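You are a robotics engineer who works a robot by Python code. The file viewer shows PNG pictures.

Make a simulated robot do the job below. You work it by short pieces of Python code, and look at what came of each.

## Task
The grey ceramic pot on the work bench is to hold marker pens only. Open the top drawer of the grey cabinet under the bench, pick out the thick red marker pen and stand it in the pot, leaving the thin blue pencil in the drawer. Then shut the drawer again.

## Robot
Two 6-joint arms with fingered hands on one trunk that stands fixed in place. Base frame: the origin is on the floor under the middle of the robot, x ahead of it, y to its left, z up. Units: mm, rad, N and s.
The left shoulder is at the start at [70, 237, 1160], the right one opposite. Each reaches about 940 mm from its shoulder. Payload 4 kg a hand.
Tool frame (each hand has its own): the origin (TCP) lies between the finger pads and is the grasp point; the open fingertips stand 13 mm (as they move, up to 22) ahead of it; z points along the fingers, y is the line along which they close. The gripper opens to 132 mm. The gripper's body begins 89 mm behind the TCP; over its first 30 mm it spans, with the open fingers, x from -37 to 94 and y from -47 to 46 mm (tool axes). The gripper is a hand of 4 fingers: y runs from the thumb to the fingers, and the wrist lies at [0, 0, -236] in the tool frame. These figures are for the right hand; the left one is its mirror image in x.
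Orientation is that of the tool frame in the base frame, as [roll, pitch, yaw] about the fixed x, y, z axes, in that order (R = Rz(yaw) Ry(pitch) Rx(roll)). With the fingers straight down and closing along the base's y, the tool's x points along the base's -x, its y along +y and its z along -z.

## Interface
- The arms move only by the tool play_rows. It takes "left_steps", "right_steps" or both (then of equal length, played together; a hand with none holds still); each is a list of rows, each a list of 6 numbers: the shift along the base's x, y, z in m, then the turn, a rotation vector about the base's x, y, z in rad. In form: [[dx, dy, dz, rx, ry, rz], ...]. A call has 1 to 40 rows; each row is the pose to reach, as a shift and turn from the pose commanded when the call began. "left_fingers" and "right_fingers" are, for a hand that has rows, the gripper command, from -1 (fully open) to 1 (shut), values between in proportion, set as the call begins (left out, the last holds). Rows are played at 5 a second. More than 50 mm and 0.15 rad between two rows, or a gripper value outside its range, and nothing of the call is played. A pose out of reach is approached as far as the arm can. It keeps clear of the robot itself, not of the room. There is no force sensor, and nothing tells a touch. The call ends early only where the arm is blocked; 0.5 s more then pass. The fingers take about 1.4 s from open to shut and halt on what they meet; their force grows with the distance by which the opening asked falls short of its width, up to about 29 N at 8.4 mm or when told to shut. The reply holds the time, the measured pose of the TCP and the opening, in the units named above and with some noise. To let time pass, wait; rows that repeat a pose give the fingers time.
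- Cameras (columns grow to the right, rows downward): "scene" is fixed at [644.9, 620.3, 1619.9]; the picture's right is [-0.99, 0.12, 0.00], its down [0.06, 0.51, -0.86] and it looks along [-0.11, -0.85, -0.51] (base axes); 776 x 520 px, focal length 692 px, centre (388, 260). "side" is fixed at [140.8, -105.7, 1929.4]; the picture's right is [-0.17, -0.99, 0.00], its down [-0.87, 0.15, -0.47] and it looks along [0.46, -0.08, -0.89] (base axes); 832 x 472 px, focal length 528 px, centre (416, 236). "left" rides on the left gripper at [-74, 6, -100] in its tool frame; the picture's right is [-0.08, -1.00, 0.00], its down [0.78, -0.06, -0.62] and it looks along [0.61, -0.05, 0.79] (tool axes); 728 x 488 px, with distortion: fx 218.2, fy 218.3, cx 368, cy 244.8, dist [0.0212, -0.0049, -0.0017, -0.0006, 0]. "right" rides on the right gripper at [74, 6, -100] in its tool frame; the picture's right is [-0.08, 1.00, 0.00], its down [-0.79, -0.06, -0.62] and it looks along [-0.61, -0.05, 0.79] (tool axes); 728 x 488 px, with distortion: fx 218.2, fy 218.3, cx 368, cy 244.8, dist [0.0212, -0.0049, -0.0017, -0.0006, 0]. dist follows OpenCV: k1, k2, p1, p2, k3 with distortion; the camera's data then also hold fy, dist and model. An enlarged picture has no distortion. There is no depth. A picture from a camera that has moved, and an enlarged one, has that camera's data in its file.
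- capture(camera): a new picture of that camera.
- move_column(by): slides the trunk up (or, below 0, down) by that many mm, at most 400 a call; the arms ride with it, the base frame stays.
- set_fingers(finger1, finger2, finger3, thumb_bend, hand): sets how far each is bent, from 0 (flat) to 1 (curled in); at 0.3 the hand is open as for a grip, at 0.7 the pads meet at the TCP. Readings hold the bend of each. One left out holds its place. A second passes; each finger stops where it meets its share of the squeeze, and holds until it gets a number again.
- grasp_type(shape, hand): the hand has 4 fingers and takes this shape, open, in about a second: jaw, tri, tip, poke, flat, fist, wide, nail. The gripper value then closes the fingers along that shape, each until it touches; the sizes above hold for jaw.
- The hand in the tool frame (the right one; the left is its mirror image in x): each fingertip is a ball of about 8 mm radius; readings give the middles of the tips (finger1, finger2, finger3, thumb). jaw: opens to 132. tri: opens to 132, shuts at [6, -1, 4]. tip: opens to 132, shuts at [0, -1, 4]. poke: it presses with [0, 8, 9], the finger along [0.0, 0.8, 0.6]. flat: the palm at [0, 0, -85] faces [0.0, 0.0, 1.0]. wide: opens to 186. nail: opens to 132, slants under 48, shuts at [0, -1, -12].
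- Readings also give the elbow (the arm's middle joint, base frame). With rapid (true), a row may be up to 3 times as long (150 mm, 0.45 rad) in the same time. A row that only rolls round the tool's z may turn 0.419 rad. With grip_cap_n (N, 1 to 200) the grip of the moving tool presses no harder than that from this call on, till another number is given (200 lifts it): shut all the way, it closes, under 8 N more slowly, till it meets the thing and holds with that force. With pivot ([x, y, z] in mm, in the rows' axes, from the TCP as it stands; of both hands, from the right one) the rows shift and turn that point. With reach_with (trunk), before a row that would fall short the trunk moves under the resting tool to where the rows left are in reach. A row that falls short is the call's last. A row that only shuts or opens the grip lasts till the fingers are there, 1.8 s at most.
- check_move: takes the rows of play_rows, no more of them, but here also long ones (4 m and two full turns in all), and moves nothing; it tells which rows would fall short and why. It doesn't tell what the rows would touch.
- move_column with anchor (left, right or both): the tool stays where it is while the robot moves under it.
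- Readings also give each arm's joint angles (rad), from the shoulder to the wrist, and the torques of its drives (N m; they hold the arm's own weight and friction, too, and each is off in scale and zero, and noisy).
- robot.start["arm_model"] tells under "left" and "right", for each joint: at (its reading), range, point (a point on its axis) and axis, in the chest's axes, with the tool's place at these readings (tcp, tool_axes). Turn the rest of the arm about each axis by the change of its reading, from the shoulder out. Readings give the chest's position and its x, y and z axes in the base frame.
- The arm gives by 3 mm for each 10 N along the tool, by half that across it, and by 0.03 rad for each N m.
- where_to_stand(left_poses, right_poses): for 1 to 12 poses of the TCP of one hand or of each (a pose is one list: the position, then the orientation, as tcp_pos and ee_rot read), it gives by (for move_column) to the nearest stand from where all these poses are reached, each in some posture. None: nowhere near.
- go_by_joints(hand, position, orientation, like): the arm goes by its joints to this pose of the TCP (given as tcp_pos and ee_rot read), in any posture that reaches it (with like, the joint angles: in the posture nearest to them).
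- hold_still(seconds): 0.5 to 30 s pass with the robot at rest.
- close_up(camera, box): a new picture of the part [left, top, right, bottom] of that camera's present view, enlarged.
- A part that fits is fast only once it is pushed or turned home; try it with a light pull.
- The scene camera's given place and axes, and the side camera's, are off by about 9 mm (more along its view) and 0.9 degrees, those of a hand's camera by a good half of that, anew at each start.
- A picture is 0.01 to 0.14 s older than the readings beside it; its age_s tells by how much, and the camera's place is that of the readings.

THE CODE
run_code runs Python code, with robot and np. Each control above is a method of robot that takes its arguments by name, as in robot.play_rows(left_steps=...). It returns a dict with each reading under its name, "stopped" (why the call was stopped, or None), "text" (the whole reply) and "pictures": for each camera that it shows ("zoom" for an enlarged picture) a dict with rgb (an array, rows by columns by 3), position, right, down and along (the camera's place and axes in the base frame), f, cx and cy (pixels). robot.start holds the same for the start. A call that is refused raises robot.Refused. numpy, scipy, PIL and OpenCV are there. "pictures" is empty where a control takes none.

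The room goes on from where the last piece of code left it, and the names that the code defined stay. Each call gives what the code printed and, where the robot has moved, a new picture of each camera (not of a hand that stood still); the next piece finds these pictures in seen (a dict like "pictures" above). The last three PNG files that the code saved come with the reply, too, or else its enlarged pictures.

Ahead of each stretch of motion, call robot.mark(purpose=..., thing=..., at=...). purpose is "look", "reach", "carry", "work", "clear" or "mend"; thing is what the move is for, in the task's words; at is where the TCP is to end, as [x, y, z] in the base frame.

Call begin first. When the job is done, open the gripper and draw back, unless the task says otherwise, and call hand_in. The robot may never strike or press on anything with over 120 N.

Request:
begin()

```text
The code runs in /workdir/runs/start0.
time: 0.0
left_tcp_pos: [435.5, 371.0, 1110.8]
left_ee_rot: [-3.139, 0.0, 3.141]
left_finger_gap: 131.9
left_shape: jaw
left_bend: [0.3, 0.3, 0.3, 0.3]
left_fingertips: [[-23.2, 74.3, 5.0], [0.0, 73.9, 4.7], [23.6, 74.0, 4.8], [-0.1, -76.2, 4.1]]
left_joint angles: [-0.047, 2.56, 0.0, 2.0, -0.637, 1.169, -1.321]
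left_joint torques: [8.48, 9.52, 0.44, -5.7, -0.05, -0.07, -0.17]
left_elbow: [114.8, 433.4, 1459.6]
right_tcp_pos: [270.2, -396.9, 1255.3]
right_ee_rot: [3.141, 0.001, 3.141]
right_finger_gap: 131.9
right_shape: jaw
right_bend: [0.3, 0.3, 0.3, 0.3]
right_fingertips: [[23.1, 73.4, 5.2], [0.1, 74.2, 4.7], [-22.6, 74.3, 4.7], [0.4, -74.9, 4.6]]
right_joint angles: [0.586, 2.368, 0.0, 2.042, -0.639, 1.794, 1.902]
right_joint torques: [2.22, 12.03, 0.41, -5.52, -0.02, -0.09, -0.08]
right_elbow: [-46.5, -486.8, 1392.6]
trunk travel left (down, up): [-643.0, 297.0]
chest position: [-0.8, 0.5, 1159.5]
chest axes: [[1.0, 0.0002, -0.0002], [-0.0002, 1.0, 0.0], [0.0002, 0.0, 1.0]]
at 0 s; pictures: scene, right, left, side
```

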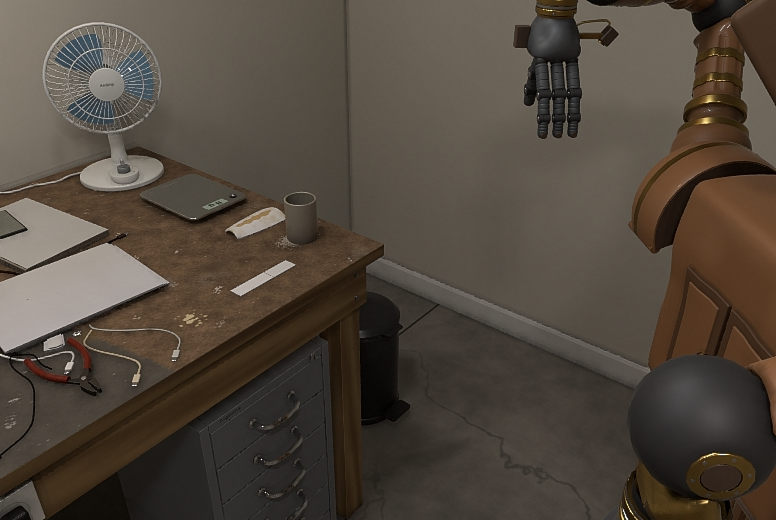

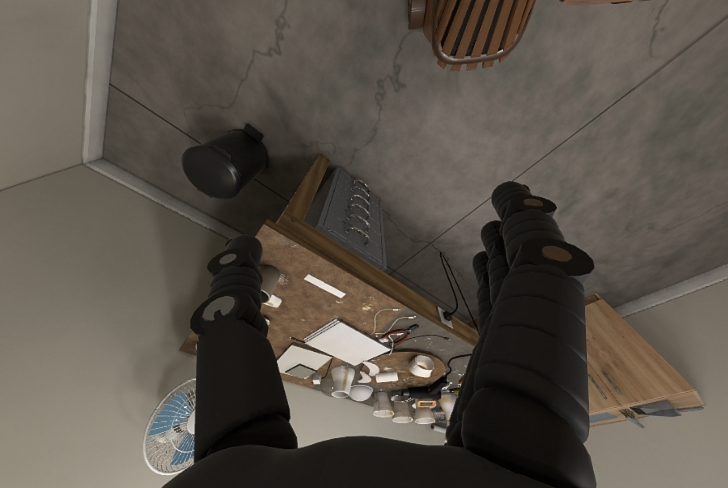

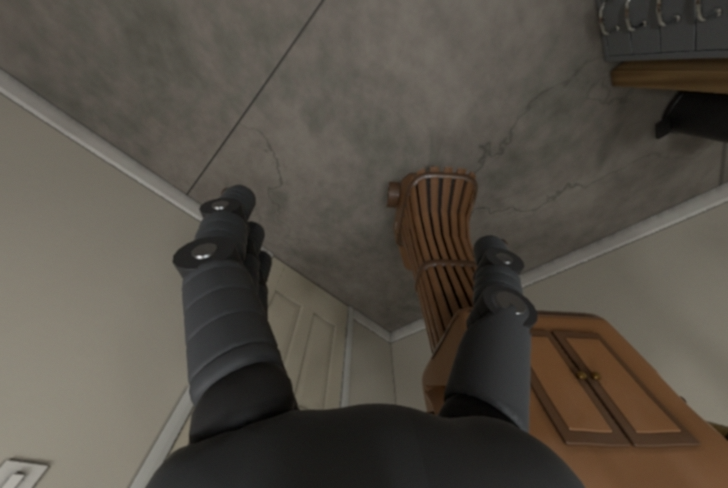

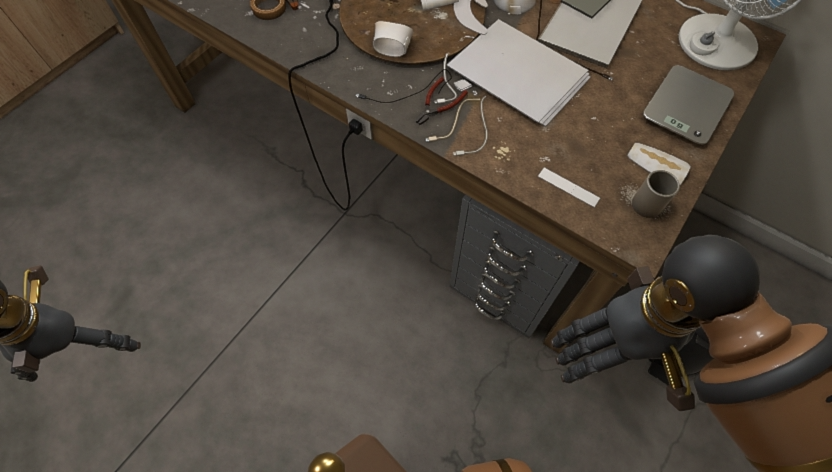

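```python
import numpy as np, cv2
from PIL import Image
print(robot.start.keys())
for k,v in robot.start['pictures'].items():
    print(k,{a:(b if a!='rgb' else b.shape) for a,b in v.items()})
print(robot.start['arm_model'])
z1=robot.close_up(camera='scene',box=[180,320,380,520])
z2=robot.close_up(camera='side',box=[430,180,610,350])
z3=robot.close_up(camera='right',box=[290,140,410,290])
for z in (z1,z2,z3):
    print({a:(b if a!='rgb' else b.shape) for a,b in z['pictures']['zoom'].items()})
```

```text
dict_keys(['stopped', 'text', 'time', 'left_tcp_pos', 'left_ee_rot', 'left_finger_gap', 'left_shape', 'left_bend', 'left_fingertips', 'left_joint angles', 'left_joint torques', 'left_elbow', 'right_tcp_pos', 'right_ee_rot', 'right_finger_gap', 'right_shape', 'right_bend', 'right_fingertips', 'right_joint angles', 'right_joint torques', 'right_elbow', 'trunk travel left (down, up)', 'chest position', 'chest axes', 'pictures', 'arm_model'])
scene {'position': array([ 644.9,  620.3, 1619.9]), 'right': array([-0.9924,  0.1234,  0.    ]), 'down': array([ 0.063 ,  0.5065, -0.86  ]), 'along': array([-0.1061, -0.8534, -0.5104]), 'f': 692.4, 'cx': 388.0, 'cy': 260.0, 'age_s': 0.041, 'rgb': (520, 776, 3)}
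right {'position': array([ 197. , -393.8, 1354.6]), 'right': array([ 0.0759,  0.9971, -0.    ]), 'down': array([ 0.7852, -0.0598,  0.6163]), 'along': array([ 0.6145, -0.0468, -0.7875]), 'f': 218.2, 'cx': 368.0, 'cy': 244.8, 'fy': 218.3, 'dist': array([ 0.0212, -0.0049, -0.0017, -0.0006,  0.    ]), 'model': 'radial', 'age_s': 0.016, 'rgb': (488, 728, 3)}
left {'position': array([ 508.6,  376.4, 1213.3]), 'right': array([ 0.077 , -0.997 ,  0.0029]), 'down': array([-0.7856, -0.0589,  0.6159]), 'along': array([-0.6139, -0.0496, -0.7878]), 'f': 218.2, 'cx': 368.0, 'cy': 244.8, 'fy': 218.3, 'dist': array([ 0.0212, -0.0049, -0.0017, -0.0006,  0.    ]), 'model': 'radial', 'age_s': 0.032, 'rgb': (488, 728, 3)}
side {'position': array([ 140.8, -105.7, 1929.4]), 'right': array([-0.1685, -0.9857,  0.    ]), 'down': array([-0.8726,  0.1492, -0.465 ]), 'along': array([ 0.4584, -0.0784, -0.8853]), 'f': 527.5, 'cx': 416.0, 'cy': 236.0, 'age_s': 0.039, 'rgb': (472, 832, 3)}
{'left': {'at': [-0.04643, 2.55987, 0.0, 1.99962, -0.63635, 1.16867, -1.32104], 'range': [[-1.15192, 2.96706], [-0.40143, 2.56563], [0.0, 0.0], [0.03491, 2.51327], [-2.86234, 2.86234], [-2.00713, 2.00713], [-3.00197, 3.00197]], 'point': [[69.8, 163.8, 0.3], [69.8, 236.7, 0.3], [73.9, 295.8, 90.0], [114.8, 433.6, 298.0], [226.4, 424.3, 278.6], [433.8, 371.2, 188.2], [433.9, 371.1, 133.2]], 'axis': [[0.0, -1.0, 0.0], [0.9989, 0.0, -0.0461], [0.0, 0.0, 0.0], [-0.0253, 0.8356, -0.5488], [-0.8924, 0.2284, 0.389], [0.2473, 0.9689, -0.0017], [-0.002, 0.0022, 1.0]], 'slides': [False, False, False, False, False, False, False], 'tcp': [434.2, 370.7, -48.1], 'tool_axes': [[-1.0, 0.0002, -0.002], [0.0002, 1.0, -0.0022], [0.002, -0.0022, -1.0]]}, 'right': {'at': [0.58573, 2.36841, 0.0, 2.04256, -0.63949, 1.79402, 1.90223], 'range':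 [[-1.15192, 2.96706], [-0.40143, 2.56563], [0.0, 0.0], [0.03491, 2.51327], [-2.86234, 2.86234], [-2.00713, 2.00713], [-3.00197, 3.00197]], 'point': [[69.8, -163.8, 0.3], [69.8, -236.7, 0.3], [27.2, -311.8, 64.4], [-46.1, -487.0, 231.3], [55.6, -471.8, 280.0], [269.7, -398.1, 331.4], [269.7, -398.1, 276.4]], 'axis': [[0.0, -1.0, 0.0], [-0.8332, 0.0, -0.553], [0.0, 0.0, 0.0], [-0.3862, 0.7157, 0.5819], [0.922, 0.3174, 0.2216], [-0.3255, 0.9455, 0.0], [0.0002, 0.0001, -1.0]], 'slides': [False, False, False, False, False, False, False], 'tcp': [269.8, -398.1, 95.1], 'tool_axes': [[-1.0, -0.0001, -0.0002], [-0.0001, 1.0, 0.0001], [0.0002, 0.0001, -1.0]]}}
{'position': array([ 644.9,  620.3, 1619.9]), 'right': array([-0.9924,  0.1234,  0.    ]), 'down': array([ 0.063 ,  0.5065, -0.86  ]), 'along': array([-0.1061, -0.8534, -0.5104]), 'f': 1800.2, 'cx': 668.8, 'cy': -156.0, 'age_s': 0.041, 'rgb': (520, 776, 3)}
{'position': array([ 140.8, -105.7, 1929.4]), 'right': array([-0.1685, -0.9857,  0.    ]), 'down': array([-0.8726,  0.1492, -0.465 ]), 'along': array([ 0.4584, -0.0784, -0.8853]), 'f': 1464.6, 'cx': 127.2, 'cy': 155.5, 'age_s': 0.039, 'rgb': (472, 832, 3)}
{'position': array([ 197. , -393.8, 1354.6]), 'right': array([ 0.0759,  0.9971, -0.    ]), 'down': array([ 0.7852, -0.0598,  0.6163]), 'along': array([ 0.6145, -0.0468, -0.7875]), 'f': 709.9, 'cx': 422.1, 'cy': 338.4, 'age_s': 0.016, 'rgb': (485, 728, 3)}
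at 0 s; pictures: 002_zoom.png, 003_zoom.png, 004_zoom.png
```

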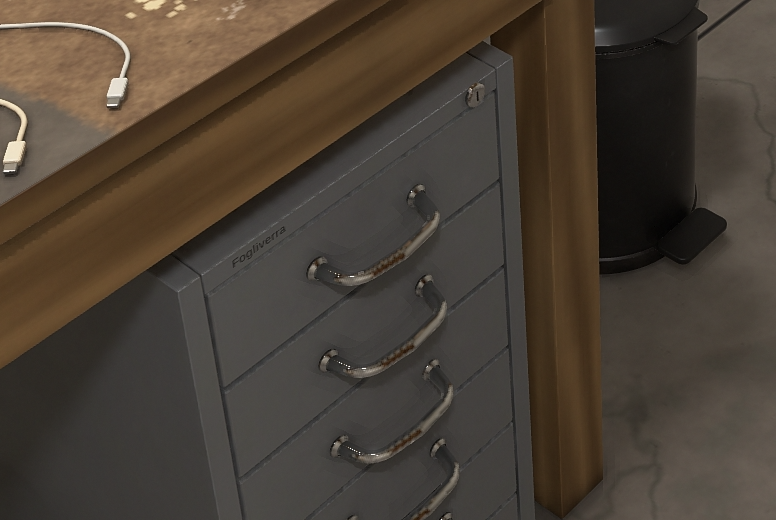

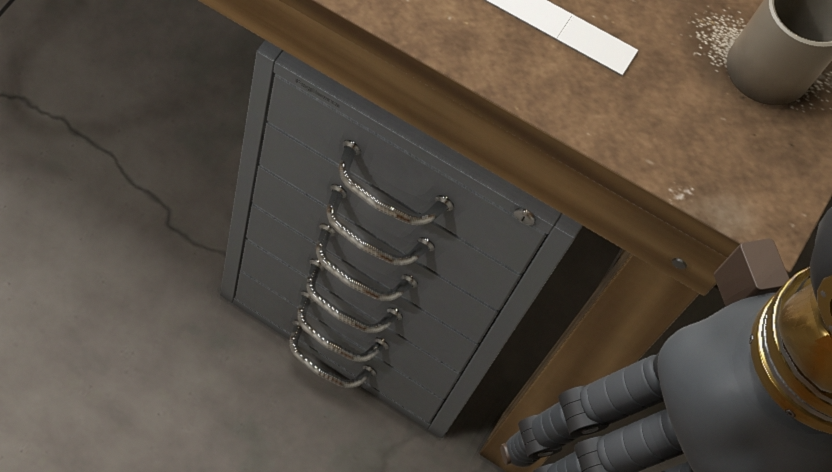

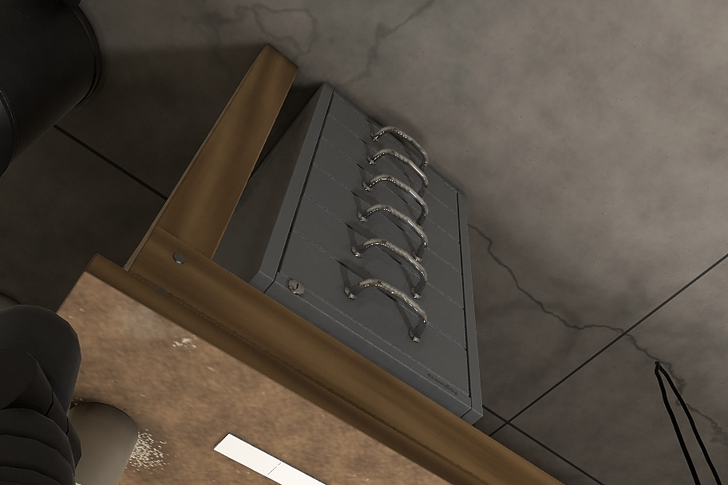

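```python
from scipy.spatial.transform import Rotation as Rot
from scipy.optimize import least_squares
def ray(c,u,v):
    if 'dist' in c and c.get('dist') is not None:
        K=np.array([[c['f'],0,c['cx']],[0,c.get('fy',c['f']),c['cy']],[0,0,1]])
        x,y=cv2.undistortPoints(np.array([[[u,v]]],float),K,np.array(c['dist']))[0,0]
    else:
        x,y=(u-c['cx'])/c['f'],(v-c['cy'])/c['f']
    d=np.array(c['along'])+x*np.array(c['right'])+y*np.array(c['down'])
    return np.array(c['position'],float),d/np.linalg.norm(d)
def proj(c,P):
    q=np.array(P,float)-c['position']
    x,y,z=q@c['right'],q@c['down'],q@c['along']
    x/=z;y/=z
    if c.get('dist') is not None:
        k1,k2,p1,p2,k3=c['dist'];r2=x*x+y*y;s=1+k1*r2+k2*r2*r2+k3*r2**3
        x,y=x*s+2*p1*x*y+p2*(r2+2*x*x),y*s+p1*(r2+2*y*y)+2*p2*x*y
    return np.array([c['cx']+c['f']*x,c['cy']+c.get('fy',c['f'])*y])
def tri(*obs):
    A=np.zeros((3,3));b=np.zeros(3);rs=[]
    for c,u,v in obs:
        o,d=ray(c,u,v);M=np.eye(3)-np.outer(d,d);A+=M;b+=M@o;rs.append((o,M))
    P=np.linalg.solve(A,b)
    return P.round(1),[round(float(np.linalg.norm(M@(P-o))),1) for o,M in rs]
def onz(c,u,v,z):
    o,d=ray(c,u,v);return (o+d*(z-o[2])/d[2]).round(1)
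def zoom(cam,box): return robot.close_up(camera=cam,box=box)['pictures']['zoom']
Z1,Z2,Z3=[z['pictures']['zoom'] for z in (z1,z2,z3)]
print('baseL',tri((Z1,317,268),(Z2,350,147),(Z3,415,337)))
print('baseR',tri((Z1,417,195),(Z2,444,203),(Z3,350,292)))
print('lock',tri((Z1,475,95),(Z2,524,216),(Z3,296,287)))
print('corner',tri((Z1,178,291),(Z2,257,53),(Z3,483,413)))
print('cornerR',tri((Z1,512,56),(Z3,263,291)))
S=robot.start['pictures']
a1=zoom('scene',[220,180,390,300]);a2=zoom('side',[530,130,730,290]);a3=zoom('right',[240,210,360,310])
```

```text
baseL (array([ 788.7, -449.5,  608. ]), [4.6, 6.9, 9.8])
baseR (array([ 710.7, -526.8,  607. ]), [4.1, 7.6, 10.2])
lock (array([ 658.6, -578.8,  666.1]), [3.5, 7.7, 9.7])
corner (array([ 876.4, -365.7,  673.4]), [7.0, 6.6, 12.0])
cornerR (array([ 628.8, -604.2,  692.3]), [3.7, 3.7])
at 0 s; pictures: 005_zoom.png, 006_zoom.png, 007_zoom.png
```

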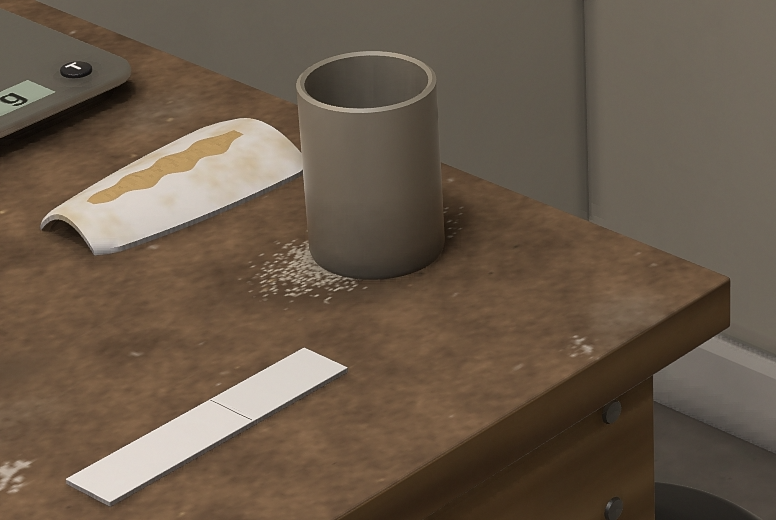

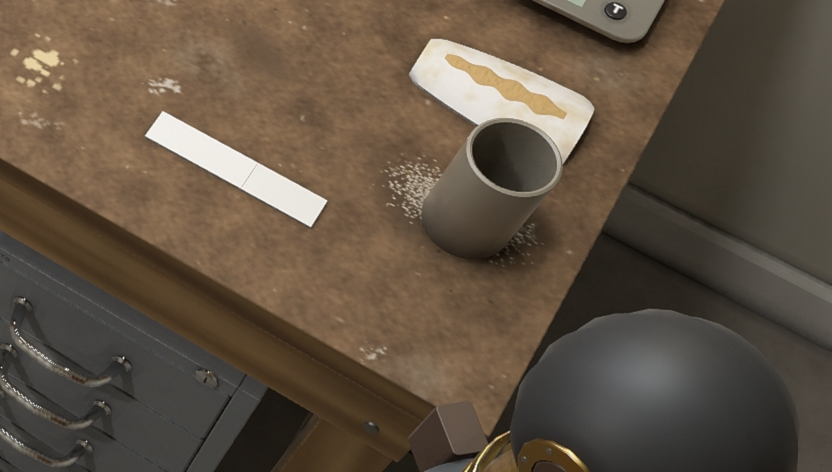

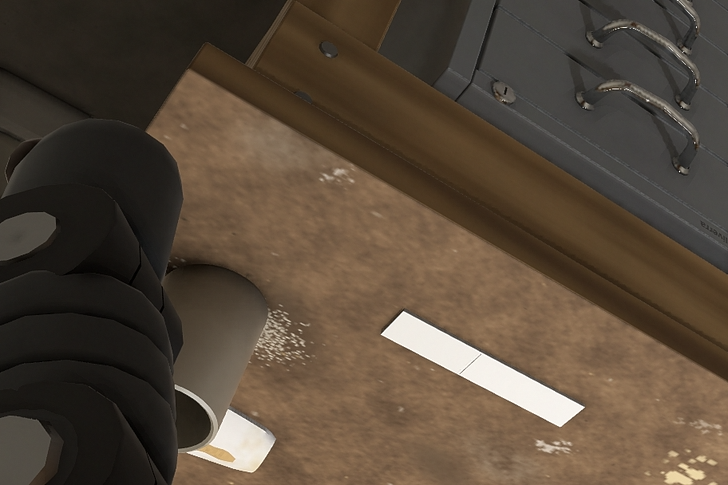

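```python
b1=zoom('scene',[500,70,610,150]);b2=zoom('side',[530,310,640,400]);b3=zoom('side',[60,300,170,380])
st=robot.start
def Rm(e): return Rot.from_euler('xyz',e).as_matrix()
for h,cs in (('right',(b1,b2)),('left',(b3,))):
    R=Rm(st[h+'_ee_rot']);p=np.array(st[h+'_tcp_pos'])
    for t in st[h+'_fingertips']:
        P=p+R@np.array(t);print(h,P.round(1),[proj(c,P).round(0) for c in cs])
```

```text
right [ 247.1 -323.5 1250.1] [array([511., 431.]), array([345., 402.])]
right [ 270.1 -322.7 1250.6] [array([416., 435.]), array([314., 308.])]
right [ 292.8 -322.6 1250.7] [array([320., 439.]), array([287., 218.])]
right [ 269.8 -471.8 1250.7] [array([224., 229.]), array([892., 208.])]
left [ 458.7  445.3 1105.6] [array([-40., 325.])]
left [ 435.5  444.9 1105.9] [array([-54., 410.])]
left [ 411.9  445.  1105.8] [array([-69., 500.])]
left [ 435.6  294.8 1106.9] [array([529., 315.])]
at 0 s; pictures: 008_zoom.png, 009_zoom.png, 010_zoom.png
```

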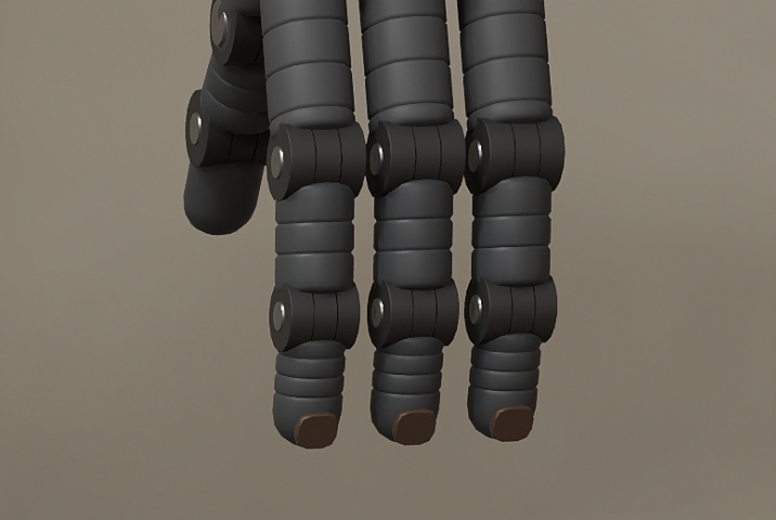

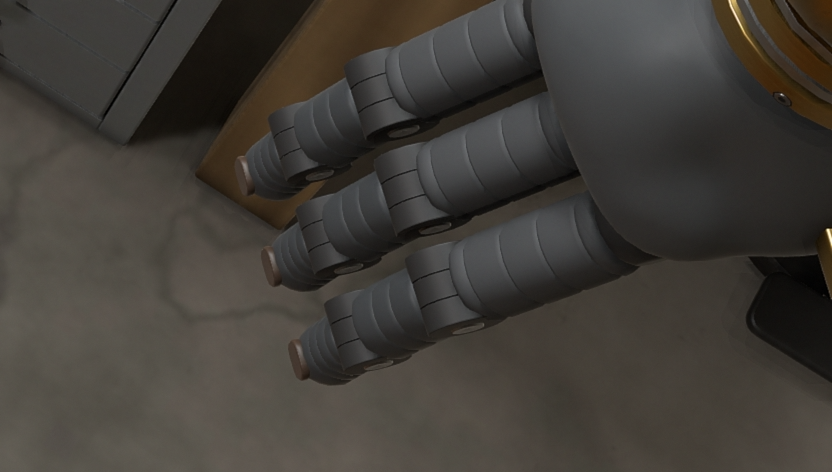

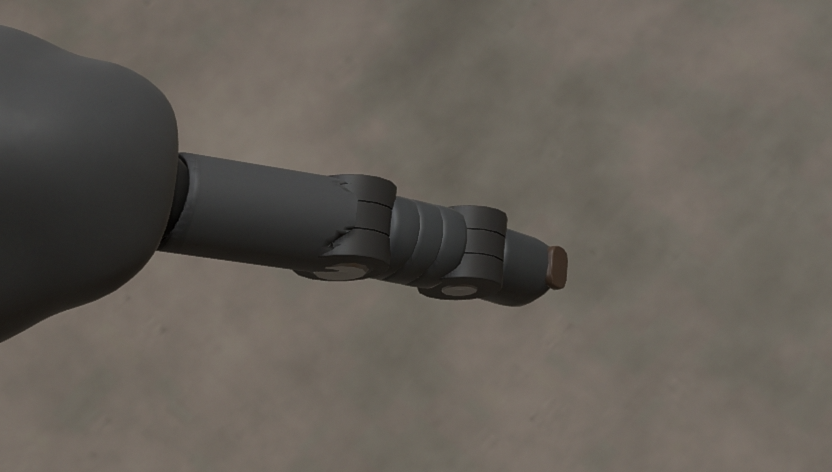

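```python
def tips(r,h):
    R=Rm(r[h+'_ee_rot']);p=np.array(r[h+'_tcp_pos'])
    return [p+R@np.array(t) for t in r[h+'_fingertips']]
def corr(c,x):
    # x: rot(3) in camera axes, trans(3) in camera axes
    B=np.array([c['right'],c['down'],c['along']]).T
    B2=B@Rot.from_rotvec(x[:3]).as_matrix()
    d=dict(c);d['right'],d['down'],d['along']=B2.T;d['position']=np.array(c['position'])+B@x[3:]
    return d
tr=tips(st,'right');tl=tips(st,'left')
known=[('scene',b1,(501,407),tr[0]),('scene',b1,(404,411),tr[1]),('scene',b1,(307,414),tr[2]),('scene',b1,(218,202),tr[3]),
('side',b2,(327,354),tr[0]),('side',b2,(299,261),tr[1]),('side',b2,(273,171),tr[2]),('side',b3,(517,270),tl[3])]
PT={
's_fr':[('scene',a1,(304,348)),('side',a2,(327,201)),('right',a3,(381,333))],
's_nr':[('scene',a1,(347,368)),('side',a2,(311,226)),('right',a3,(403,311))],
's_nl':[('scene',a1,(110,503)),('side',a2,(146,135)),('right',a3,(585,406))],
's_fl':[('scene',a1,(66,480)),('side',a2,(163,112)),('right',a3,(560,427))],
'tcorner':[('scene',a1,(730,279)),('right',a3,(190,68))],
'screw':[('scene',a1,(614,508)),('side',a2,(372,427)),('right',a3,(329,48))],
'baseL':[('scene',Z1,(317,268)),('side',Z2,(350,147)),('right',Z3,(415,337))],
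'baseR':[('scene',Z1,(417,195)),('side',Z2,(444,203)),('right',Z3,(350,292))],
'lock':[('scene',Z1,(476,95)),('side',Z2,(524,216)),('right',Z3,(296,287))],
'cornerL':[('scene',Z1,(178,291)),('side',Z2,(257,53)),('right',Z3,(483,413))],
'cornerR':[('scene',Z1,(512,56)),('right',Z3,(263,291))],
'pot':[('scene',a1,(366,81)),('side',a2,(514,157))],
'Tbtn':[('scene',a1,(76,68)),('side',a2,(615,10))],
'cabfloorR':[('side',Z2,(443,436)),('right',Z3,(325,82))],
'legfloor':[('scene',Z1,(561,518)),('side',b2,(196,174)),('right',Z3,(298,68))],
}
PT.pop('legfloor')
zfix={'cabfloorR':0}
def BA(PT,known,zfix={},cams=('scene','side','right'),verbose=True):
    names=list(PT)
    P0=np.array([tri(*[(c,*uv) for _,c,uv in PT[n]])[0] for n in names])
    def res(x):
        X={k:x[6*i:6*i+6] for i,k in enumerate(cams)};P=x[6*len(cams):].reshape(-1,3);r=[]
        for k in cams:
            s=1 if k in('scene','side') else .6
            r+=list(X[k][:3]/(0.0157*s*.7))+list(X[k][3:]/(np.array([6,6,10])*s))
        for k,c,uv,Q in known:
            cc=corr(c,X[k]);dist=np.linalg.norm(Q-cc['position'])
            r+=list((proj(cc,Q)-uv)/c['f']*dist/1.5)
        for n,p in zip(names,P):
            for k,c,uv in PT[n]:
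                cc=corr(c,X[k]);dist=np.linalg.norm(p-cc['position'])
                r+=list((proj(cc,p)-uv)/c['f']*dist/1.2)
            if n in zfix:r.append((p[2]-zfix[n])/3)
        return np.array(r)
    s=least_squares(res,np.r_[np.zeros(6*len(cams)),P0.ravel()],x_scale='jac')
    X={k:s.x[6*i:6*i+6] for i,k in enumerate(cams)};P=dict(zip(names,s.x[6*len(cams):].reshape(-1,3)))
    if verbose:
        print('cost',s.cost,'max',np.abs(s.fun).max())
        for k in X:print(k,np.degrees(X[k][:3]).round(2),X[k][3:].round(1))
        for n in P:print(n,P[n].round(1))
    return X,P
X,P=BA(PT,known,zfix)
```

```text
cost 72.0293500321535 max 6.5830537084457665
scene [-0.17 -0.1  -0.84] [9.4 4.5 9.3]
side [-0.71 -0.07  0.21] [5.3 2.3 0.7]
right [ 0.15 -0.5   0.07] [ 5.  -3.7 -5.1]
s_fr [ 696.4 -642.5  864.6]
s_nr [ 676.1 -622.2  865. ]
s_nl [ 781.  -517.2  864.6]
s_fl [ 801.5 -537.8  864.7]
tcorner [ 483.5 -694.   862.3]
screw [ 545.4 -667.6  744.6]
baseL [ 777.9 -450.5  596.2]
baseR [ 700.2 -528.5  594.7]
lock [ 648.2 -580.8  654.3]
cornerL [ 865.8 -366.4  662.1]
cornerR [ 622.5 -606.4  682.1]
pot [ 661.  -744.5  956.7]
Tbtn [ 824.5 -931.8  881.7]
cabfloorR [ 616.  -617.6    1.1]
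at 0 s; pictures: none, as the robot has not moved
```

```python
for n in PT:
    print(n,[(k,(proj(corr(c,X[k]),P[n])-uv).round(1)) for k,c,uv in PT[n]])
for k,c,uv,Q in known: print(k,(proj(corr(c,X[k]),Q)-uv).round(1))
PT.pop('cornerR')
X,P=BA(PT,known,zfix)
c1=zoom('scene',[240,380,320,440]);c2=zoom('side',[485,222,545,272]);c3=zoom('right',[335,215,380,260])
```

```text
s_fr [('scene', array([0.9, 1.2])), ('side', array([ 0.2, -0.1])), ('right', array([-0.1,  0.8]))]
s_nr [('scene', array([0. , 0.2])), ('side', array([0. , 0.2])), ('right', array([-0.1,  0.3]))]
s_nl [('scene', array([-0.4, -0.2])), ('side', array([-0.6,  0.8])), ('right', array([-0.8,  0.6]))]
s_fl [('scene', array([ 0.3, -0.4])), ('side', array([-0.1, -0.6])), ('right', array([ 0.1, -0.6]))]
tcorner [('scene', array([1.2, 1.4])), ('right', array([-0.5,  1.2]))]
screw [('scene', array([1.5, 1.6])), ('side', array([-0.3,  0.3])), ('right', array([-1. ,  1.8]))]
baseL [('scene', array([0.5, 0.7])), ('side', array([ 1. , -0.4])), ('right', array([0.5, 0.2]))]
baseR [('scene', array([0.8, 1. ])), ('side', array([0.9, 0.1])), ('right', array([0.3, 0.9]))]
lock [('scene', array([0.3, 0.6])), ('side', array([0.5, 0.6])), ('right', array([0.1, 0.9]))]
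cornerL [('scene', array([2. , 2.1])), ('side', array([ 0.3, -0.1])), ('right', array([-0.5,  1.5]))]
cornerR [('scene', array([-7.3, -7.3])), ('right', array([ 3. , -6.8]))]
pot [('scene', array([1.2, 0.9])), ('side', array([ 0.1, -0.8]))]
Tbtn [('scene', array([0.9, 0.8])), ('side', array([ 0.1, -0.7]))]
cabfloorR [('side', array([-1.2,  0.3])), ('right', array([-0.8,  0.1]))]
scene [0.9 0.6]
scene [ 1.7 -1.4]
scene [ 1.9 -1.4]
scene [0.5 0.6]
side [ 0.8 -0. ]
side [-1.9 -0.5]
side [-3.2 -0.1]
side [2.3 2.2]
cost 10.517873054418299 max 1.3061189969732352
scene [-0.33 -0.04 -0.82] [ 6.   3.2 -0.8]
side [-0.61 -0.01  0.17] [4.3 3.6 0.5]
right [ 0.13 -0.46 -0.07] [ 1.6 -3.7 -0.2]
s_fr [ 700.1 -645.5  860.3]
s_nr [ 679.8 -625.1  860.6]
s_nl [ 785.6 -520.   859.6]
s_fl [ 806.3 -540.7  859.7]
tcorner [ 485.9 -696.4  859.1]
screw [ 548.5 -670.9  739.6]
baseL [ 783.5 -453.4  587.9]
baseR [ 705.  -531.8  586.8]
lock [ 652.3 -584.2  647.5]
cornerL [ 872.2 -368.7  654.1]
pot [ 664.1 -747.9  953.1]
Tbtn [ 829.2 -937.   877. ]
cabfloorR [ 618.5 -620.2    0.7]
at 0 s; pictures: 011_zoom.png, 012_zoom.png, 013_zoom.png
```

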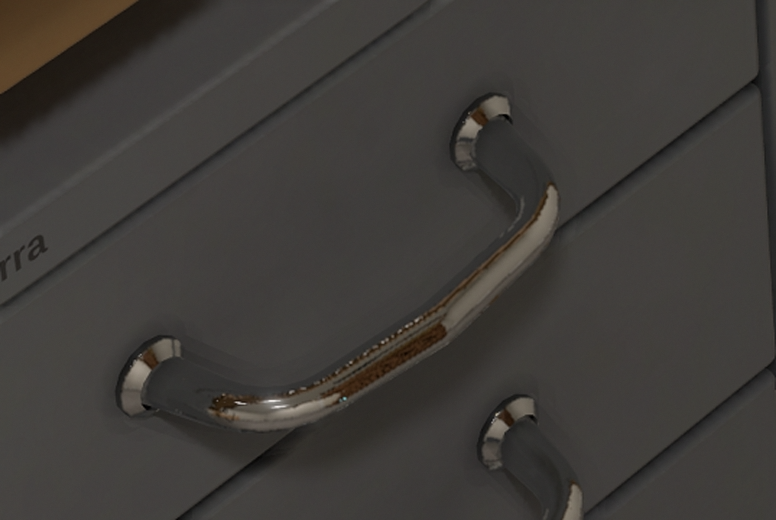

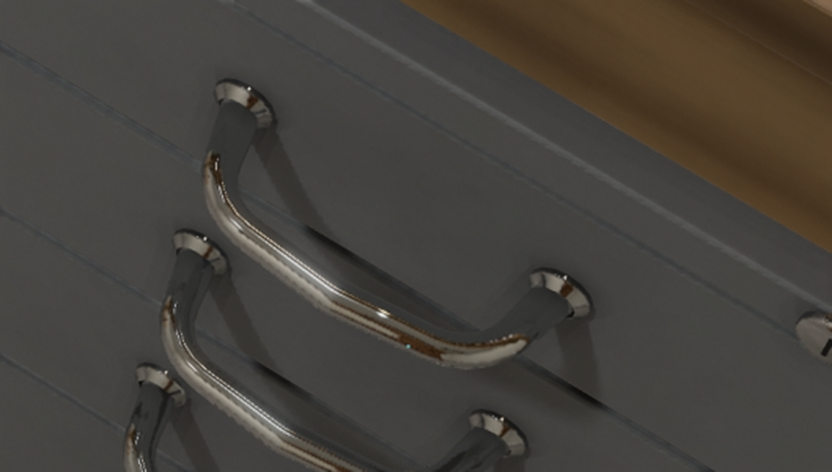

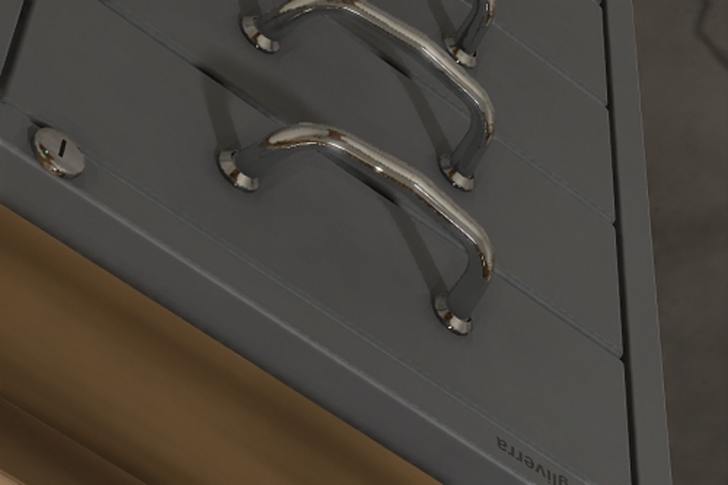

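```python
def C(c,k): return corr(c,X[k])
cc1,cc2,cc3=C(c1,'scene'),C(c2,'side'),C(c3,'right')
bL=tri((cc1,150,376),(cc2,245,104),(cc3,453,314));bR=tri((cc1,481,131),(cc2,561,293),(cc3,238,170))
print(bL,bR)
O=(bL[0]+bR[0])/2
e=bL[0]-bR[0];e[2]=0;e/=np.linalg.norm(e);n=np.array([-e[1],e[0],0]);print(O,e,n,np.degrees(np.arctan2(e[1],e[0])))
O0=O.copy();O0[2]=0
def cab(P): P=np.array(P)-O0;return np.array([P@e,P@n,P[2]]).round(1)
def W(a,b,z): return O0+a*e+b*n+np.array([0,0,z])
def onplane(c,u,v,p0,nn):
    o,d=ray(c,u,v);return o+d*((p0-o)@nn)/(d@nn)
zh=O[2]
for c,pts in ((cc1,[(215,405),(270,412),(340,390),(400,352),(445,322),(500,268),(540,215),(530,175)]),(cc2,[(222,160),(222,200),(260,245),(335,295),(400,328),(470,353),(520,335)]),(cc3,[(270,145),(310,135),(360,153),(417,185),(460,225),(482,262)])):
    print([cab(onz(c,u,v,zh)) for u,v in pts])
z1c,z2c,z3c=C(Z1,'scene'),C(Z2,'side'),C(Z3,'right')
for nm,c,uv in [('drTL',z1c,(208,293)),('drTR',z1c,(495,68)),('drBL',z1c,(223,389)),('drBR',z1c,(499,180)),('d2BL',z1c,(238,479)),('cabTL',z1c,(178,291)),('cabTR',z1c,(512,56)),('h2L',z1c,(329,360)),('h2R',z1c,(425,286))]:
    print(nm,cab(onplane(c,*uv,O0,n)))
for k in P: print(k,cab(P[k]))
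A1,A2=C(a1,'scene'),C(a2,'side')
print('edge',cab(onz(A1,340,519,860)),cab(onz(A1,730,279,860)),cab(onz(A2,0,158,860)))
zp=P['pot'][2]
print([onz(A1,u,v,zp)-P['pot'] for u,v in [(296,82),(437,80),(304,82),(429,80),(366,51),(366,112)]])
print([onz(A2,u,v,zp)-P['pot'] for u,v in [(467,153),(562,162),(510,118),(520,196)]])
print('pot foot',onz(A1,376,278,860),onz(A1,309,246,860),onz(A1,444,246,860))
```

```text
(array([ 783.9, -454.6,  586. ]), [0.3, 0.3, 0.4]) (array([ 705.9, -532.2,  586.5]), [0.4, 0.2, 0.6])
[ 744.9  -493.4   586.25] [0.70892219 0.7052867  0.        ] [-0.7052867   0.70892219  0.        ] 44.85271040282485
[array([ 52.1,  19.8, 586.2]), array([ 45.4,  31.6, 586.2]), array([ 30. ,  39.1, 586.2]), array([ 12.1,  41. , 586.2]), array([ -1.9,  42.1, 586.2]), array([-23.4,  39. , 586.2]), array([-42.9,  33.3, 586.2]), array([-51.5,  21.3, 586.2])]
[array([ 50.4,  20.4, 586.2]), array([ 43.3,  31.9, 586.2]), array([ 26.3,  38.2, 586.2]), array([-5.000e-01,  3.950e+01,  5.862e+02]), array([-21.9,  37.7, 586.3]), array([-42.9,  32.8, 586.2]), array([-52. ,  19.2, 586.2])]
[array([-52.4,  16.7, 586.2]), array([-43.5,  30.6, 586.2]), array([-23.5,  36.8, 586.2]), array([  3. ,  39.6, 586.2]), array([ 28.4,  35.9, 586.2]), array([ 47. ,  27.8, 586.2])]
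drTL [155.8  -0.  637.3]
drTR [-155.8    0.   659.4]
drBL [156.5  -0.  536. ]
drBR [-154.1   -0.   534.8]
d2BL [156.3  -0.  432.9]
cabTL [180.1  -0.  658.2]
cabTR [-177.1   -0.   659.5]
h2L [ 53.5  -0.  481.9]
h2R [-57.5  -0.  480.2]
s_fr [-139.   -76.3  860.3]
s_nr [-139.1  -47.4  860.6]
s_nl [ 10.1 -47.6 859.6]
s_fl [ 10.2 -76.8 859.7]
tcorner [-326.8   38.7  859.1]
screw [-264.4   12.7  739.6]
baseL [ 55.6   1.1 587.9]
baseR [-55.4   1.  586.8]
lock [-129.6    0.9  647.5]
cornerL [178.1  -1.4 654.1]
pot [-236.7 -123.5  953.1]
Tbtn [-253.1 -374.   877. ]
cabfloorR [-179.1   -0.8    0.7]
edge [-45.9  41.8 860. ] [-325.1   40.5  860. ] [ 95.8  39.8 860. ]
[array([35.35726243, -2.80411763,  0.03667793]), array([-34.94273757,   1.29588237,   0.03667793]), array([31.35726243, -2.50411763,  0.03667793]), array([-30.94273757,   0.89588237,   0.03667793]), array([  0.25726243, -35.90411763,   0.03667793]), array([ 0.75726243, 33.99588237,  0.03667793])]
[array([ 8.85726243, 33.19588237,  0.03667793]), array([-10.74273757, -33.00411763,   0.03667793]), array([ 32.95726243, -10.00411763,   0.03667793]), array([-33.24273757,   8.79588237,   0.03667793])]
pot foot [ 664.8 -712.1  860. ] [ 698.8 -748.8  860. ] [ 629.5 -742.3  860. ]
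at 0 s; pictures: none, as the robot has not moved
```

```python
AM=st['arm_model']['right']
def FK(q,chest=(0,0,1160),full=False):
    T=np.eye(4);pts=[]
    for i in range(7):
        p=np.array(AM['point'][i]);ax=np.array(AM['axis'][i]);pts.append(T[:3,:3]@p+T[:3,3]+chest)
        if i==2: continue
        R=Rot.from_rotvec(ax/np.linalg.norm(ax)*(q[i]-AM['at'][i])).as_matrix()
        M=np.eye(4);M[:3,:3]=R;M[:3,3]=p-R@p;T=T@M
    pos=T[:3,:3]@np.array(AM['tcp'])+T[:3,3]+chest;R=T[:3,:3]@np.array(AM['tool_axes']).T
    return (pos,R,pts) if full else (pos,R)
rng=np.array(AM['range']);idx=[0,1,3,4,5,6]
def IK(pos,R,q0,zc):
    def f(x):
        q=np.zeros(7);q[idx]=x;p,r=FK(q,(0,0,zc))
        return np.r_[(p-pos)/200,Rot.from_matrix(r@R.T).as_rotvec()]
    x0=np.clip(np.array(q0)[idx],rng[idx,0]+1e-4,rng[idx,1]-1e-4)
    s=least_squares(f,x0,bounds=(rng[idx,0],rng[idx,1]))
    q=np.zeros(7);q[idx]=s.x;return q,float(np.linalg.norm(s.fun))
def allIK(pos,R,zc,N=30):
    out=[];g=np.random.default_rng(0)
    for i in range(N):
        q,er=IK(pos,R,g.uniform(rng[:,0],rng[:,1]),zc)
        if er<1e-3 and not any(np.abs(q-o).max()<.05 for o in out):out.append(q)
    return out
UP=np.array([0,0,1.])
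def Rhandle(tilt,fingers_up):
    z=-n*np.cos(tilt)-UP*np.sin(tilt);x=e if fingers_up else -e
    return np.array([x,np.cross(z,x),z]).T
np.set_printoptions(suppress=True,precision=2,linewidth=150)
for zc in (1000,900):
  for fu in (0,1):
    for b in (30,320):
        R=Rhandle(np.radians(20),fu)
        for q in allIK(W(0,b,586),R,zc,16):
            print(zc,fu,b,q,FK(q,(0,0,zc),True)[2][3].round(0))
```

```text
1000 0 30 [ 0.36  0.16  0.    1.25 -0.89 -0.83 -1.99] [ 225. -293.  681.]
1000 1 30 [ 0.36  0.16  0.    1.25 -0.89 -0.83  1.15] [ 225. -293.  681.]
1000 1 30 [ 0.36  0.16  0.    1.25  2.26  0.83 -1.99] [ 225. -293.  681.]
900 0 30 [ 0.39  0.19  0.    1.5  -0.7  -1.01 -2.25] [ 234. -304.  587.]
900 1 30 [ 0.39  0.19  0.    1.5  -0.7  -1.01  0.9 ] [ 234. -304.  587.]
900 1 30 [ 0.39  0.19  0.    1.5   2.44  1.01 -2.25] [ 234. -304.  587.]
at 0 s; pictures: none, as the robot has not moved
```

```python
q0=np.array([0.36,0.16,0,1.25,-0.89,-0.83,1.15])
for zc in (1160,1100,1050,1000,950):
  for t in (20,30,40):
    R=Rhandle(np.radians(t),1);q=q0.copy();row=[]
    for b in (30,100,200,260,300,340):
        q,er=IK(W(0,b,586),R,q,zc);row.append((b,round(er*200),round(q[1],2),round(q[3],2),round(q[5],2)))
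    print(zc,t,[tuple(float(v) for v in r) for r in row])
def Rdown(xd):
    xd=np.array(xd,float);xd/=np.linalg.norm(xd);z=-UP;return np.array([xd,np.cross(z,xd),z]).T
def Rpot(az,t=0):
    d=np.array([np.cos(az),np.sin(az),0]);z=d*np.cos(t)-UP*np.sin(t);x=UP*np.cos(t)+d*np.sin(t);return np.array([x,np.cross(z,x),z]).T
for zc in (1100,1050,1000):
    print(zc,'pick',IK(W(0,160,555),Rdown(-n),q0,zc),IK(W(0,160,555),Rdown(e),q0,zc))
    print(zc,'pot',IK(np.array([664,-748,1000]),Rpot(-.7),q0,zc),IK(np.array([664,-748,1000]),Rpot(-.7,.5),q0,zc))
```

```text
1160 20 [(30.0, 2.0, 0.11, 0.18, -0.64), (100.0, 26.0, 0.02, 0.03, -0.86), (200.0, 55.0, -0.1, 0.03, -1.13), (260.0, 67.0, -0.18, 0.03, -1.27), (300.0, 73.0, -0.23, 0.03, -1.35), (340.0, 78.0, -0.27, 0.03, -1.43)]
1160 30 [(30.0, 0.0, 0.14, 0.56, -0.59), (100.0, 0.0, 0.07, 0.96, -0.72), (200.0, 0.0, -0.06, 1.27, -0.81), (260.0, 0.0, -0.16, 1.39, -0.82), (300.0, 0.0, -0.24, 1.45, -0.81), (340.0, 0.0, -0.32, 1.49, -0.79)]
1160 40 [(30.0, 0.0, 0.17, 0.65, -0.66), (100.0, 0.0, 0.1, 1.03, -0.82), (200.0, 0.0, -0.03, 1.35, -0.92), (260.0, 0.0, -0.13, 1.47, -0.93), (300.0, 0.0, -0.21, 1.54, -0.92), (340.0, 0.0, -0.3, 1.59, -0.89)]
1100 20 [(30.0, 0.0, 0.13, 0.84, -0.67), (100.0, 0.0, 0.05, 1.13, -0.75), (200.0, 0.0, -0.09, 1.4, -0.81), (260.0, 0.0, -0.21, 1.5, -0.8), (300.0, 0.0, -0.29, 1.55, -0.78), (340.0, 0.0, -0.38, 1.59, -0.76)]
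1100 30 [(30.0, 0.0, 0.16, 0.94, -0.74), (100.0, 0.0, 0.08, 1.23, -0.84), (200.0, 0.0, -0.07, 1.49, -0.9), (260.0, 0.0, -0.19, 1.6, -0.89), (300.0, 0.0, -0.29, 1.66, -0.86), (340.0, 0.0, -0.39, 1.7, -0.81)]
1100 40 [(30.0, 0.0, 0.19, 0.97, -0.85), (100.0, 0.0, 0.12, 1.26, -0.98), (200.0, 0.0, -0.03, 1.55, -1.05), (260.0, 0.0, -0.16, 1.67, -1.04), (300.0, 0.0, -0.25, 1.73, -1.01), (340.0, 0.0, -0.36, 1.78, -0.96)]
1050 20 [(30.0, 0.0, 0.14, 1.08, -0.74), (100.0, 0.0, 0.06, 1.33, -0.82), (200.0, 0.0, -0.11, 1.57, -0.85), (260.0, 0.0, -0.24, 1.67, -0.82), (300.0, 0.0, -0.34, 1.72, -0.78), (340.0, 13.0, -0.4, 1.76, -0.71)]
1050 30 [(30.0, 0.0, 0.17, 1.14, -0.85), (100.0, 0.0, 0.09, 1.39, -0.95), (200.0, 0.0, -0.08, 1.65, -0.99), (260.0, 0.0, -0.22, 1.75, -0.95), (300.0, 0.0, -0.33, 1.81, -0.9), (340.0, 13.0, -0.4, 1.86, -0.82)]
1050 40 [(30.0, 0.0, 0.2, 1.15, -0.99), (100.0, 0.0, 0.13, 1.41, -1.1), (200.0, 0.0, -0.04, 1.68, -1.16), (260.0, 0.0, -0.18, 1.8, -1.14), (300.0, 0.0, -0.3, 1.87, -1.09), (340.0, 6.0, -0.4, 1.93, -1.02)]
1000 20 [(30.0, 0.0, 0.16, 1.25, -0.83), (100.0, 0.0, 0.07, 1.48, -0.9), (200.0, 0.0, -0.13, 1.71, -0.91), (260.0, 0.0, -0.28, 1.82, -0.85), (300.0, 0.0, -0.4, 1.87, -0.78), (340.0, 30.0, -0.4, 1.92, -0.67)]
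1000 30 [(30.0, 0.0, 0.19, 1.29, -0.96), (100.0, 0.0, 0.1, 1.53, -1.05), (200.0, 0.0, -0.09, 1.78, -1.08), (260.0, 0.0, -0.26, 1.88, -1.02), (300.0, 0.0, -0.39, 1.94, -0.95), (340.0, 28.0, -0.4, 2.02, -0.88)]
1000 40 [(30.0, 0.0, 0.22, 1.29, -1.11), (100.0, 0.0, 0.14, 1.53, -1.22), (200.0, 0.0, -0.04, 1.8, -1.28), (260.0, 0.0, -0.21, 1.92, -1.24), (300.0, 0.0, -0.35, 1.99, -1.17), (340.0, 19.0, -0.4, 2.06, -1.14)]
950 20 [(30.0, 0.0, 0.17, 1.39, -0.92), (100.0, 0.0, 0.08, 1.61, -0.99), (200.0, 0.0, -0.14, 1.84, -0.98), (260.0, 0.0, -0.33, 1.94, -0.89), (300.0, 15.0, -0.4, 2.0, -0.8), (340.0, 45.0, -0.4, 2.07, -0.69)]
950 30 [(30.0, 0.0, 0.21, 1.41, -1.07), (100.0, 0.0, 0.11, 1.64, -1.16), (200.0, 0.0, -0.11, 1.89, -1.18), (260.0, 0.0, -0.3, 2.0, -1.1), (300.0, 11.0, -0.4, 2.07, -1.03), (340.0, 40.0, -0.4, 2.16, -0.99)]
950 40 [(30.0, 0.0, 0.24, 1.39, -1.23), (100.0, 0.0, 0.16, 1.63, -1.34), (200.0, 0.0, -0.05, 1.9, -1.39), (260.0, 0.0, -0.24, 2.02, -1.34), (300.0, 0.0, -0.4, 2.09, -1.25), (340.0, 29.0, -0.4, 2.17, -1.28)]
1100 pick (array([ 0.62,  0.24,  0.  ,  0.9 ,  0.2 , -1.53,  2.21]), 5.918656456891345e-15) (array([ 0.62,  0.24,  0.  ,  0.9 ,  0.2 , -1.53,  0.64]), 2.4128167792797115e-10)
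1100 pot (array([ 0.28,  1.04,  0.  ,  1.49, -0.23, -0.67,  2.75]), 4.635634083768472e-09) (array([ 0.62,  1.  ,  0.  ,  1.4 ,  0.4 , -1.14,  2.08]), 1.6838741522132572e-14)
1050 pick (array([ 0.61,  0.26,  0.  ,  1.06,  0.22, -1.68,  2.23]), 6.84980529290898e-10) (array([ 0.61,  0.26,  0.  ,  1.06,  0.22, -1.68,  0.66]), 4.844220770002819e-11)
1050 pot (array([ 0.35,  1.09,  0.  ,  1.52, -0.1 , -0.72,  2.63]), 2.275520549883295e-12) (array([ 0.75,  0.98,  0.  ,  1.38,  0.39, -1.23,  1.99]), 4.2791204826883085e-09)
1000 pick (array([ 0.62,  0.28,  0.  ,  1.18,  0.23, -1.81,  2.25]), 8.921773143146925e-10) (array([ 0.62,  0.28,  0.  ,  1.18,  0.23, -1.81,  0.68]), 6.235961464003093e-10)
1000 pot (array([ 0.45,  1.1 ,  0.  ,  1.53,  0.01, -0.78,  2.49]), 4.205697324773833e-09) (array([ 0.91,  0.94,  0.  ,  1.34,  0.35, -1.32,  1.9 ]), 1.9599103851952795e-14)
at 0 s; pictures: none, as the robot has not moved
```

```python
qs=np.array(st['right_joint angles'])
Rh=Rhandle(np.radians(30),1)
def eul(R): return Rot.from_matrix(R).as_euler('xyz').tolist()
for zc,back in ((1080,110),(1080,200),(1160,110)):
    tgt=W(0,30,586)-Rh[:,2]*back+UP*(zc-1080)
    qp,er=IK(tgt,Rh,q0,zc);print(zc,tgt,qp,er)
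    for s in np.linspace(0,1,11):
        p,R,pts=FK(qs+(qp-qs)*s,(0,0,zc),True)
        print('  %.1f'%s,'tcp',cab(p),'wrist',cab(pts[5]),'elbow',pts[3].round(0),'z',R[:,2])
```

```text
1080 [ 656.55 -404.6   641.  ] [ 0.2   0.06  0.    1.54 -0.75 -1.02  0.96] 2.060301834262273e-15
  0.0 tcp [-269.5  402.6 1175.2] wrist [-269.8  402.6 1411.5] elbow [ -46. -487. 1311.] z [ 0.  0. -1.]
  0.1 tcp [-186.4  355.7 1161.4] wrist [-278.5  344.4 1378.7] elbow [  -4. -539. 1261.] z [ 0.24  0.31 -0.92]
  0.2 tcp [-110.9  313.6 1168.4] wrist [-279.9  288.7 1331.8] elbow [  40. -575. 1198.] z [ 0.43  0.58 -0.69]
  0.3 tcp [ -54.2  265.4 1185.8] wrist [-273.   239.5 1271.4] elbow [  81. -593. 1128.] z [ 0.58  0.73 -0.36]
  0.4 tcp [ -20.9  204.8 1196.7] wrist [-257.2  201.  1199.7] elbow [ 117. -592. 1052.] z [ 0.7   0.72 -0.01]
  0.5 tcp [  -8.9  133.9 1183.2] wrist [-232.4  177.  1119.7] elbow [ 147. -572.  976.] z [0.8  0.54 0.27]
  0.6 tcp [ -11.1   64.  1131.9] wrist [-198.9  170.2 1035.5] elbow [ 168. -535.  904.] z [0.88 0.24 0.41]
  0.7 tcp [ -18.4   12.5 1039.2] wrist [-157.5  182.5  952. ] elbow [ 180. -481.  840.] z [ 0.92 -0.09  0.37]
  0.8 tcp [-22.2  -2.  912.9] wrist [-109.5  214.2  874.6] elbow [ 184. -415.  789.] z [ 0.91 -0.39  0.16]
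  0.9 tcp [-16.6  34.2 771.9] wrist [-56.4 264.2 808.6] elbow [ 180. -339.  753.] z [ 0.81 -0.57 -0.16]
  1.0 tcp [  0.  125.3 641. ] wrist [  0.1 329.9 759.2] elbow [ 170. -257.  735.] z [ 0.61 -0.61 -0.5 ]
1080 [ 601.58 -349.34  686.  ] [ 0.06 -0.11  0.    1.83 -0.84 -1.12  0.82] 2.863929819932252e-09
  0.0 tcp [-269.5  402.6 1175.2] wrist [-269.8  402.6 1411.5] elbow [ -46. -487. 1311.] z [ 0.  0. -1.]
  0.1 tcp [-181.9  360.6 1148.1] wrist [-270.5  344.9 1366.6] elbow [   1. -542. 1257.] z [ 0.22  0.31 -0.92]
  0.2 tcp [ -99.2  330.  1143.1] wrist [-263.4  294.3 1309.2] elbow [  48. -579. 1189.] z [ 0.39  0.6  -0.7 ]
  0.3 tcp [ -33.8  297.6 1153. ] wrist [-248.7  254.7 1241.4] elbow [  90. -595. 1111.] z [ 0.52  0.77 -0.37]
  0.4 tcp [   8.1  254.3 1163.4] wrist [-226.8  229.4 1166.3] elbow [ 124. -588. 1028.] z [ 0.63  0.78 -0.01]
  0.5 tcp [  26.5  199.  1156.4] wrist [-198.6  220.5 1088. ] elbow [ 148. -561.  945.] z [0.74 0.61 0.29]
  0.6 tcp [  26.4  140.5 1117.4] wrist [-165.1  229.  1010.9] elbow [ 161. -514.  869.] z [0.84 0.31 0.45]
  0.7 tcp [  15.9   95.3 1040. ] wrist [-127.2  254.4  939.8] elbow [ 163. -449.  806.] z [ 0.9  -0.05  0.42]
  0.8 tcp [  3.6  82.3 929.6] wrist [-86.3 295.  879.2] elbow [ 156. -372.  758.] z [ 0.9  -0.37  0.21]
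  0.9 tcp [ -3.1 116.6 803.4] wrist [-43.5 347.5 832.9] elbow [ 141. -287.  731.] z [ 0.81 -0.57 -0.13]
  1.0 tcp [ -0.  203.2 686. ] wrist [  0.1 407.8 804.2] elbow [ 123. -198.  727.] z [ 0.61 -0.61 -0.5 ]
1160 [ 656.55 -404.6   721.  ] [ 0.2   0.06  0.    1.54 -0.75 -1.02  0.96] 2.060301834262273e-15
  0.0 tcp [-269.5  402.6 1255.2] wrist [-269.8  402.6 1491.5] elbow [ -46. -487. 1391.] z [ 0.  0. -1.]
  0.1 tcp [-186.4  355.7 1241.4] wrist [-278.5  344.4 1458.7] elbow [  -4. -539. 1341.] z [ 0.24  0.31 -0.92]
  0.2 tcp [-110.9  313.6 1248.4] wrist [-279.9  288.7 1411.8] elbow [  40. -575. 1278.] z [ 0.43  0.58 -0.69]
  0.3 tcp [ -54.2  265.4 1265.8] wrist [-273.   239.5 1351.4] elbow [  81. -593. 1208.] z [ 0.58  0.73 -0.36]
  0.4 tcp [ -20.9  204.8 1276.7] wrist [-257.2  201.  1279.7] elbow [ 117. -592. 1132.] z [ 0.7   0.72 -0.01]
  0.5 tcp [  -8.9  133.9 1263.2] wrist [-232.4  177.  1199.7] elbow [ 147. -572. 1056.] z [0.8  0.54 0.27]
  0.6 tcp [ -11.1   64.  1211.9] wrist [-198.9  170.2 1115.5] elbow [ 168. -535.  984.] z [0.88 0.24 0.41]
  0.7 tcp [ -18.4   12.5 1119.2] wrist [-157.5  182.5 1032. ] elbow [ 180. -481.  920.] z [ 0.92 -0.09  0.37]
  0.8 tcp [-22.2  -2.  992.9] wrist [-109.5  214.2  954.6] elbow [ 184. -415.  869.] z [ 0.91 -0.39  0.16]
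  0.9 tcp [-16.6  34.2 851.9] wrist [-56.4 264.2 888.6] elbow [ 180. -339.  833.] z [ 0.81 -0.57 -0.16]
  1.0 tcp [  0.  125.3 721. ] wrist [  0.1 329.9 839.2] elbow [ 170. -257.  815.] z [ 0.61 -0.61 -0.5 ]
at 0 s; pictures: none, as the robot has not moved
```

```python
def pose(p,R): return [float(v) for v in p]+eul(R)
for t in (30,40):
    R=Rhandle(np.radians(t),1)
    for b in (30,200,250,280,310,340):
        r=robot.where_to_stand(right_poses=[pose(W(0,30,586),R),pose(W(0,b,586),R)])
        print(t,b,r.get('by'),r['text'][:150].replace('\n',' | '))
r=robot.where_to_stand(right_poses=[pose(W(0,90,555),Rdown(e)),pose(W(0,240,555),Rdown(e)),pose([664,-748,1000],Rpot(-.7))]);print(r['text'])
```

```text
30 30 -300.0 by: -300.0
30 200 -300.0 by: -300.0
30 250 None by: None
30 280 None by: None
30 310 None by: None
30 340 None by: None
40 30 -300.0 by: -300.0
40 200 -300.0 by: -300.0
40 250 -500.0 by: -500.0
40 280 None by: None
40 310 None by: None
40 340 None by: None
code10:8: UserWarning: Gimbal lock detected. Setting third angle to zero since it is not possible to uniquely determine all angles.
  r=robot.where_to_stand(right_poses=[pose(W(0,90,555),Rdown(e)),pose(W(0,240,555),Rdown(e)),pose([664,-748,1000],Rpot(-.7))]);print(r['text'])
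by: None
at 0 s; pictures: scene, side
```

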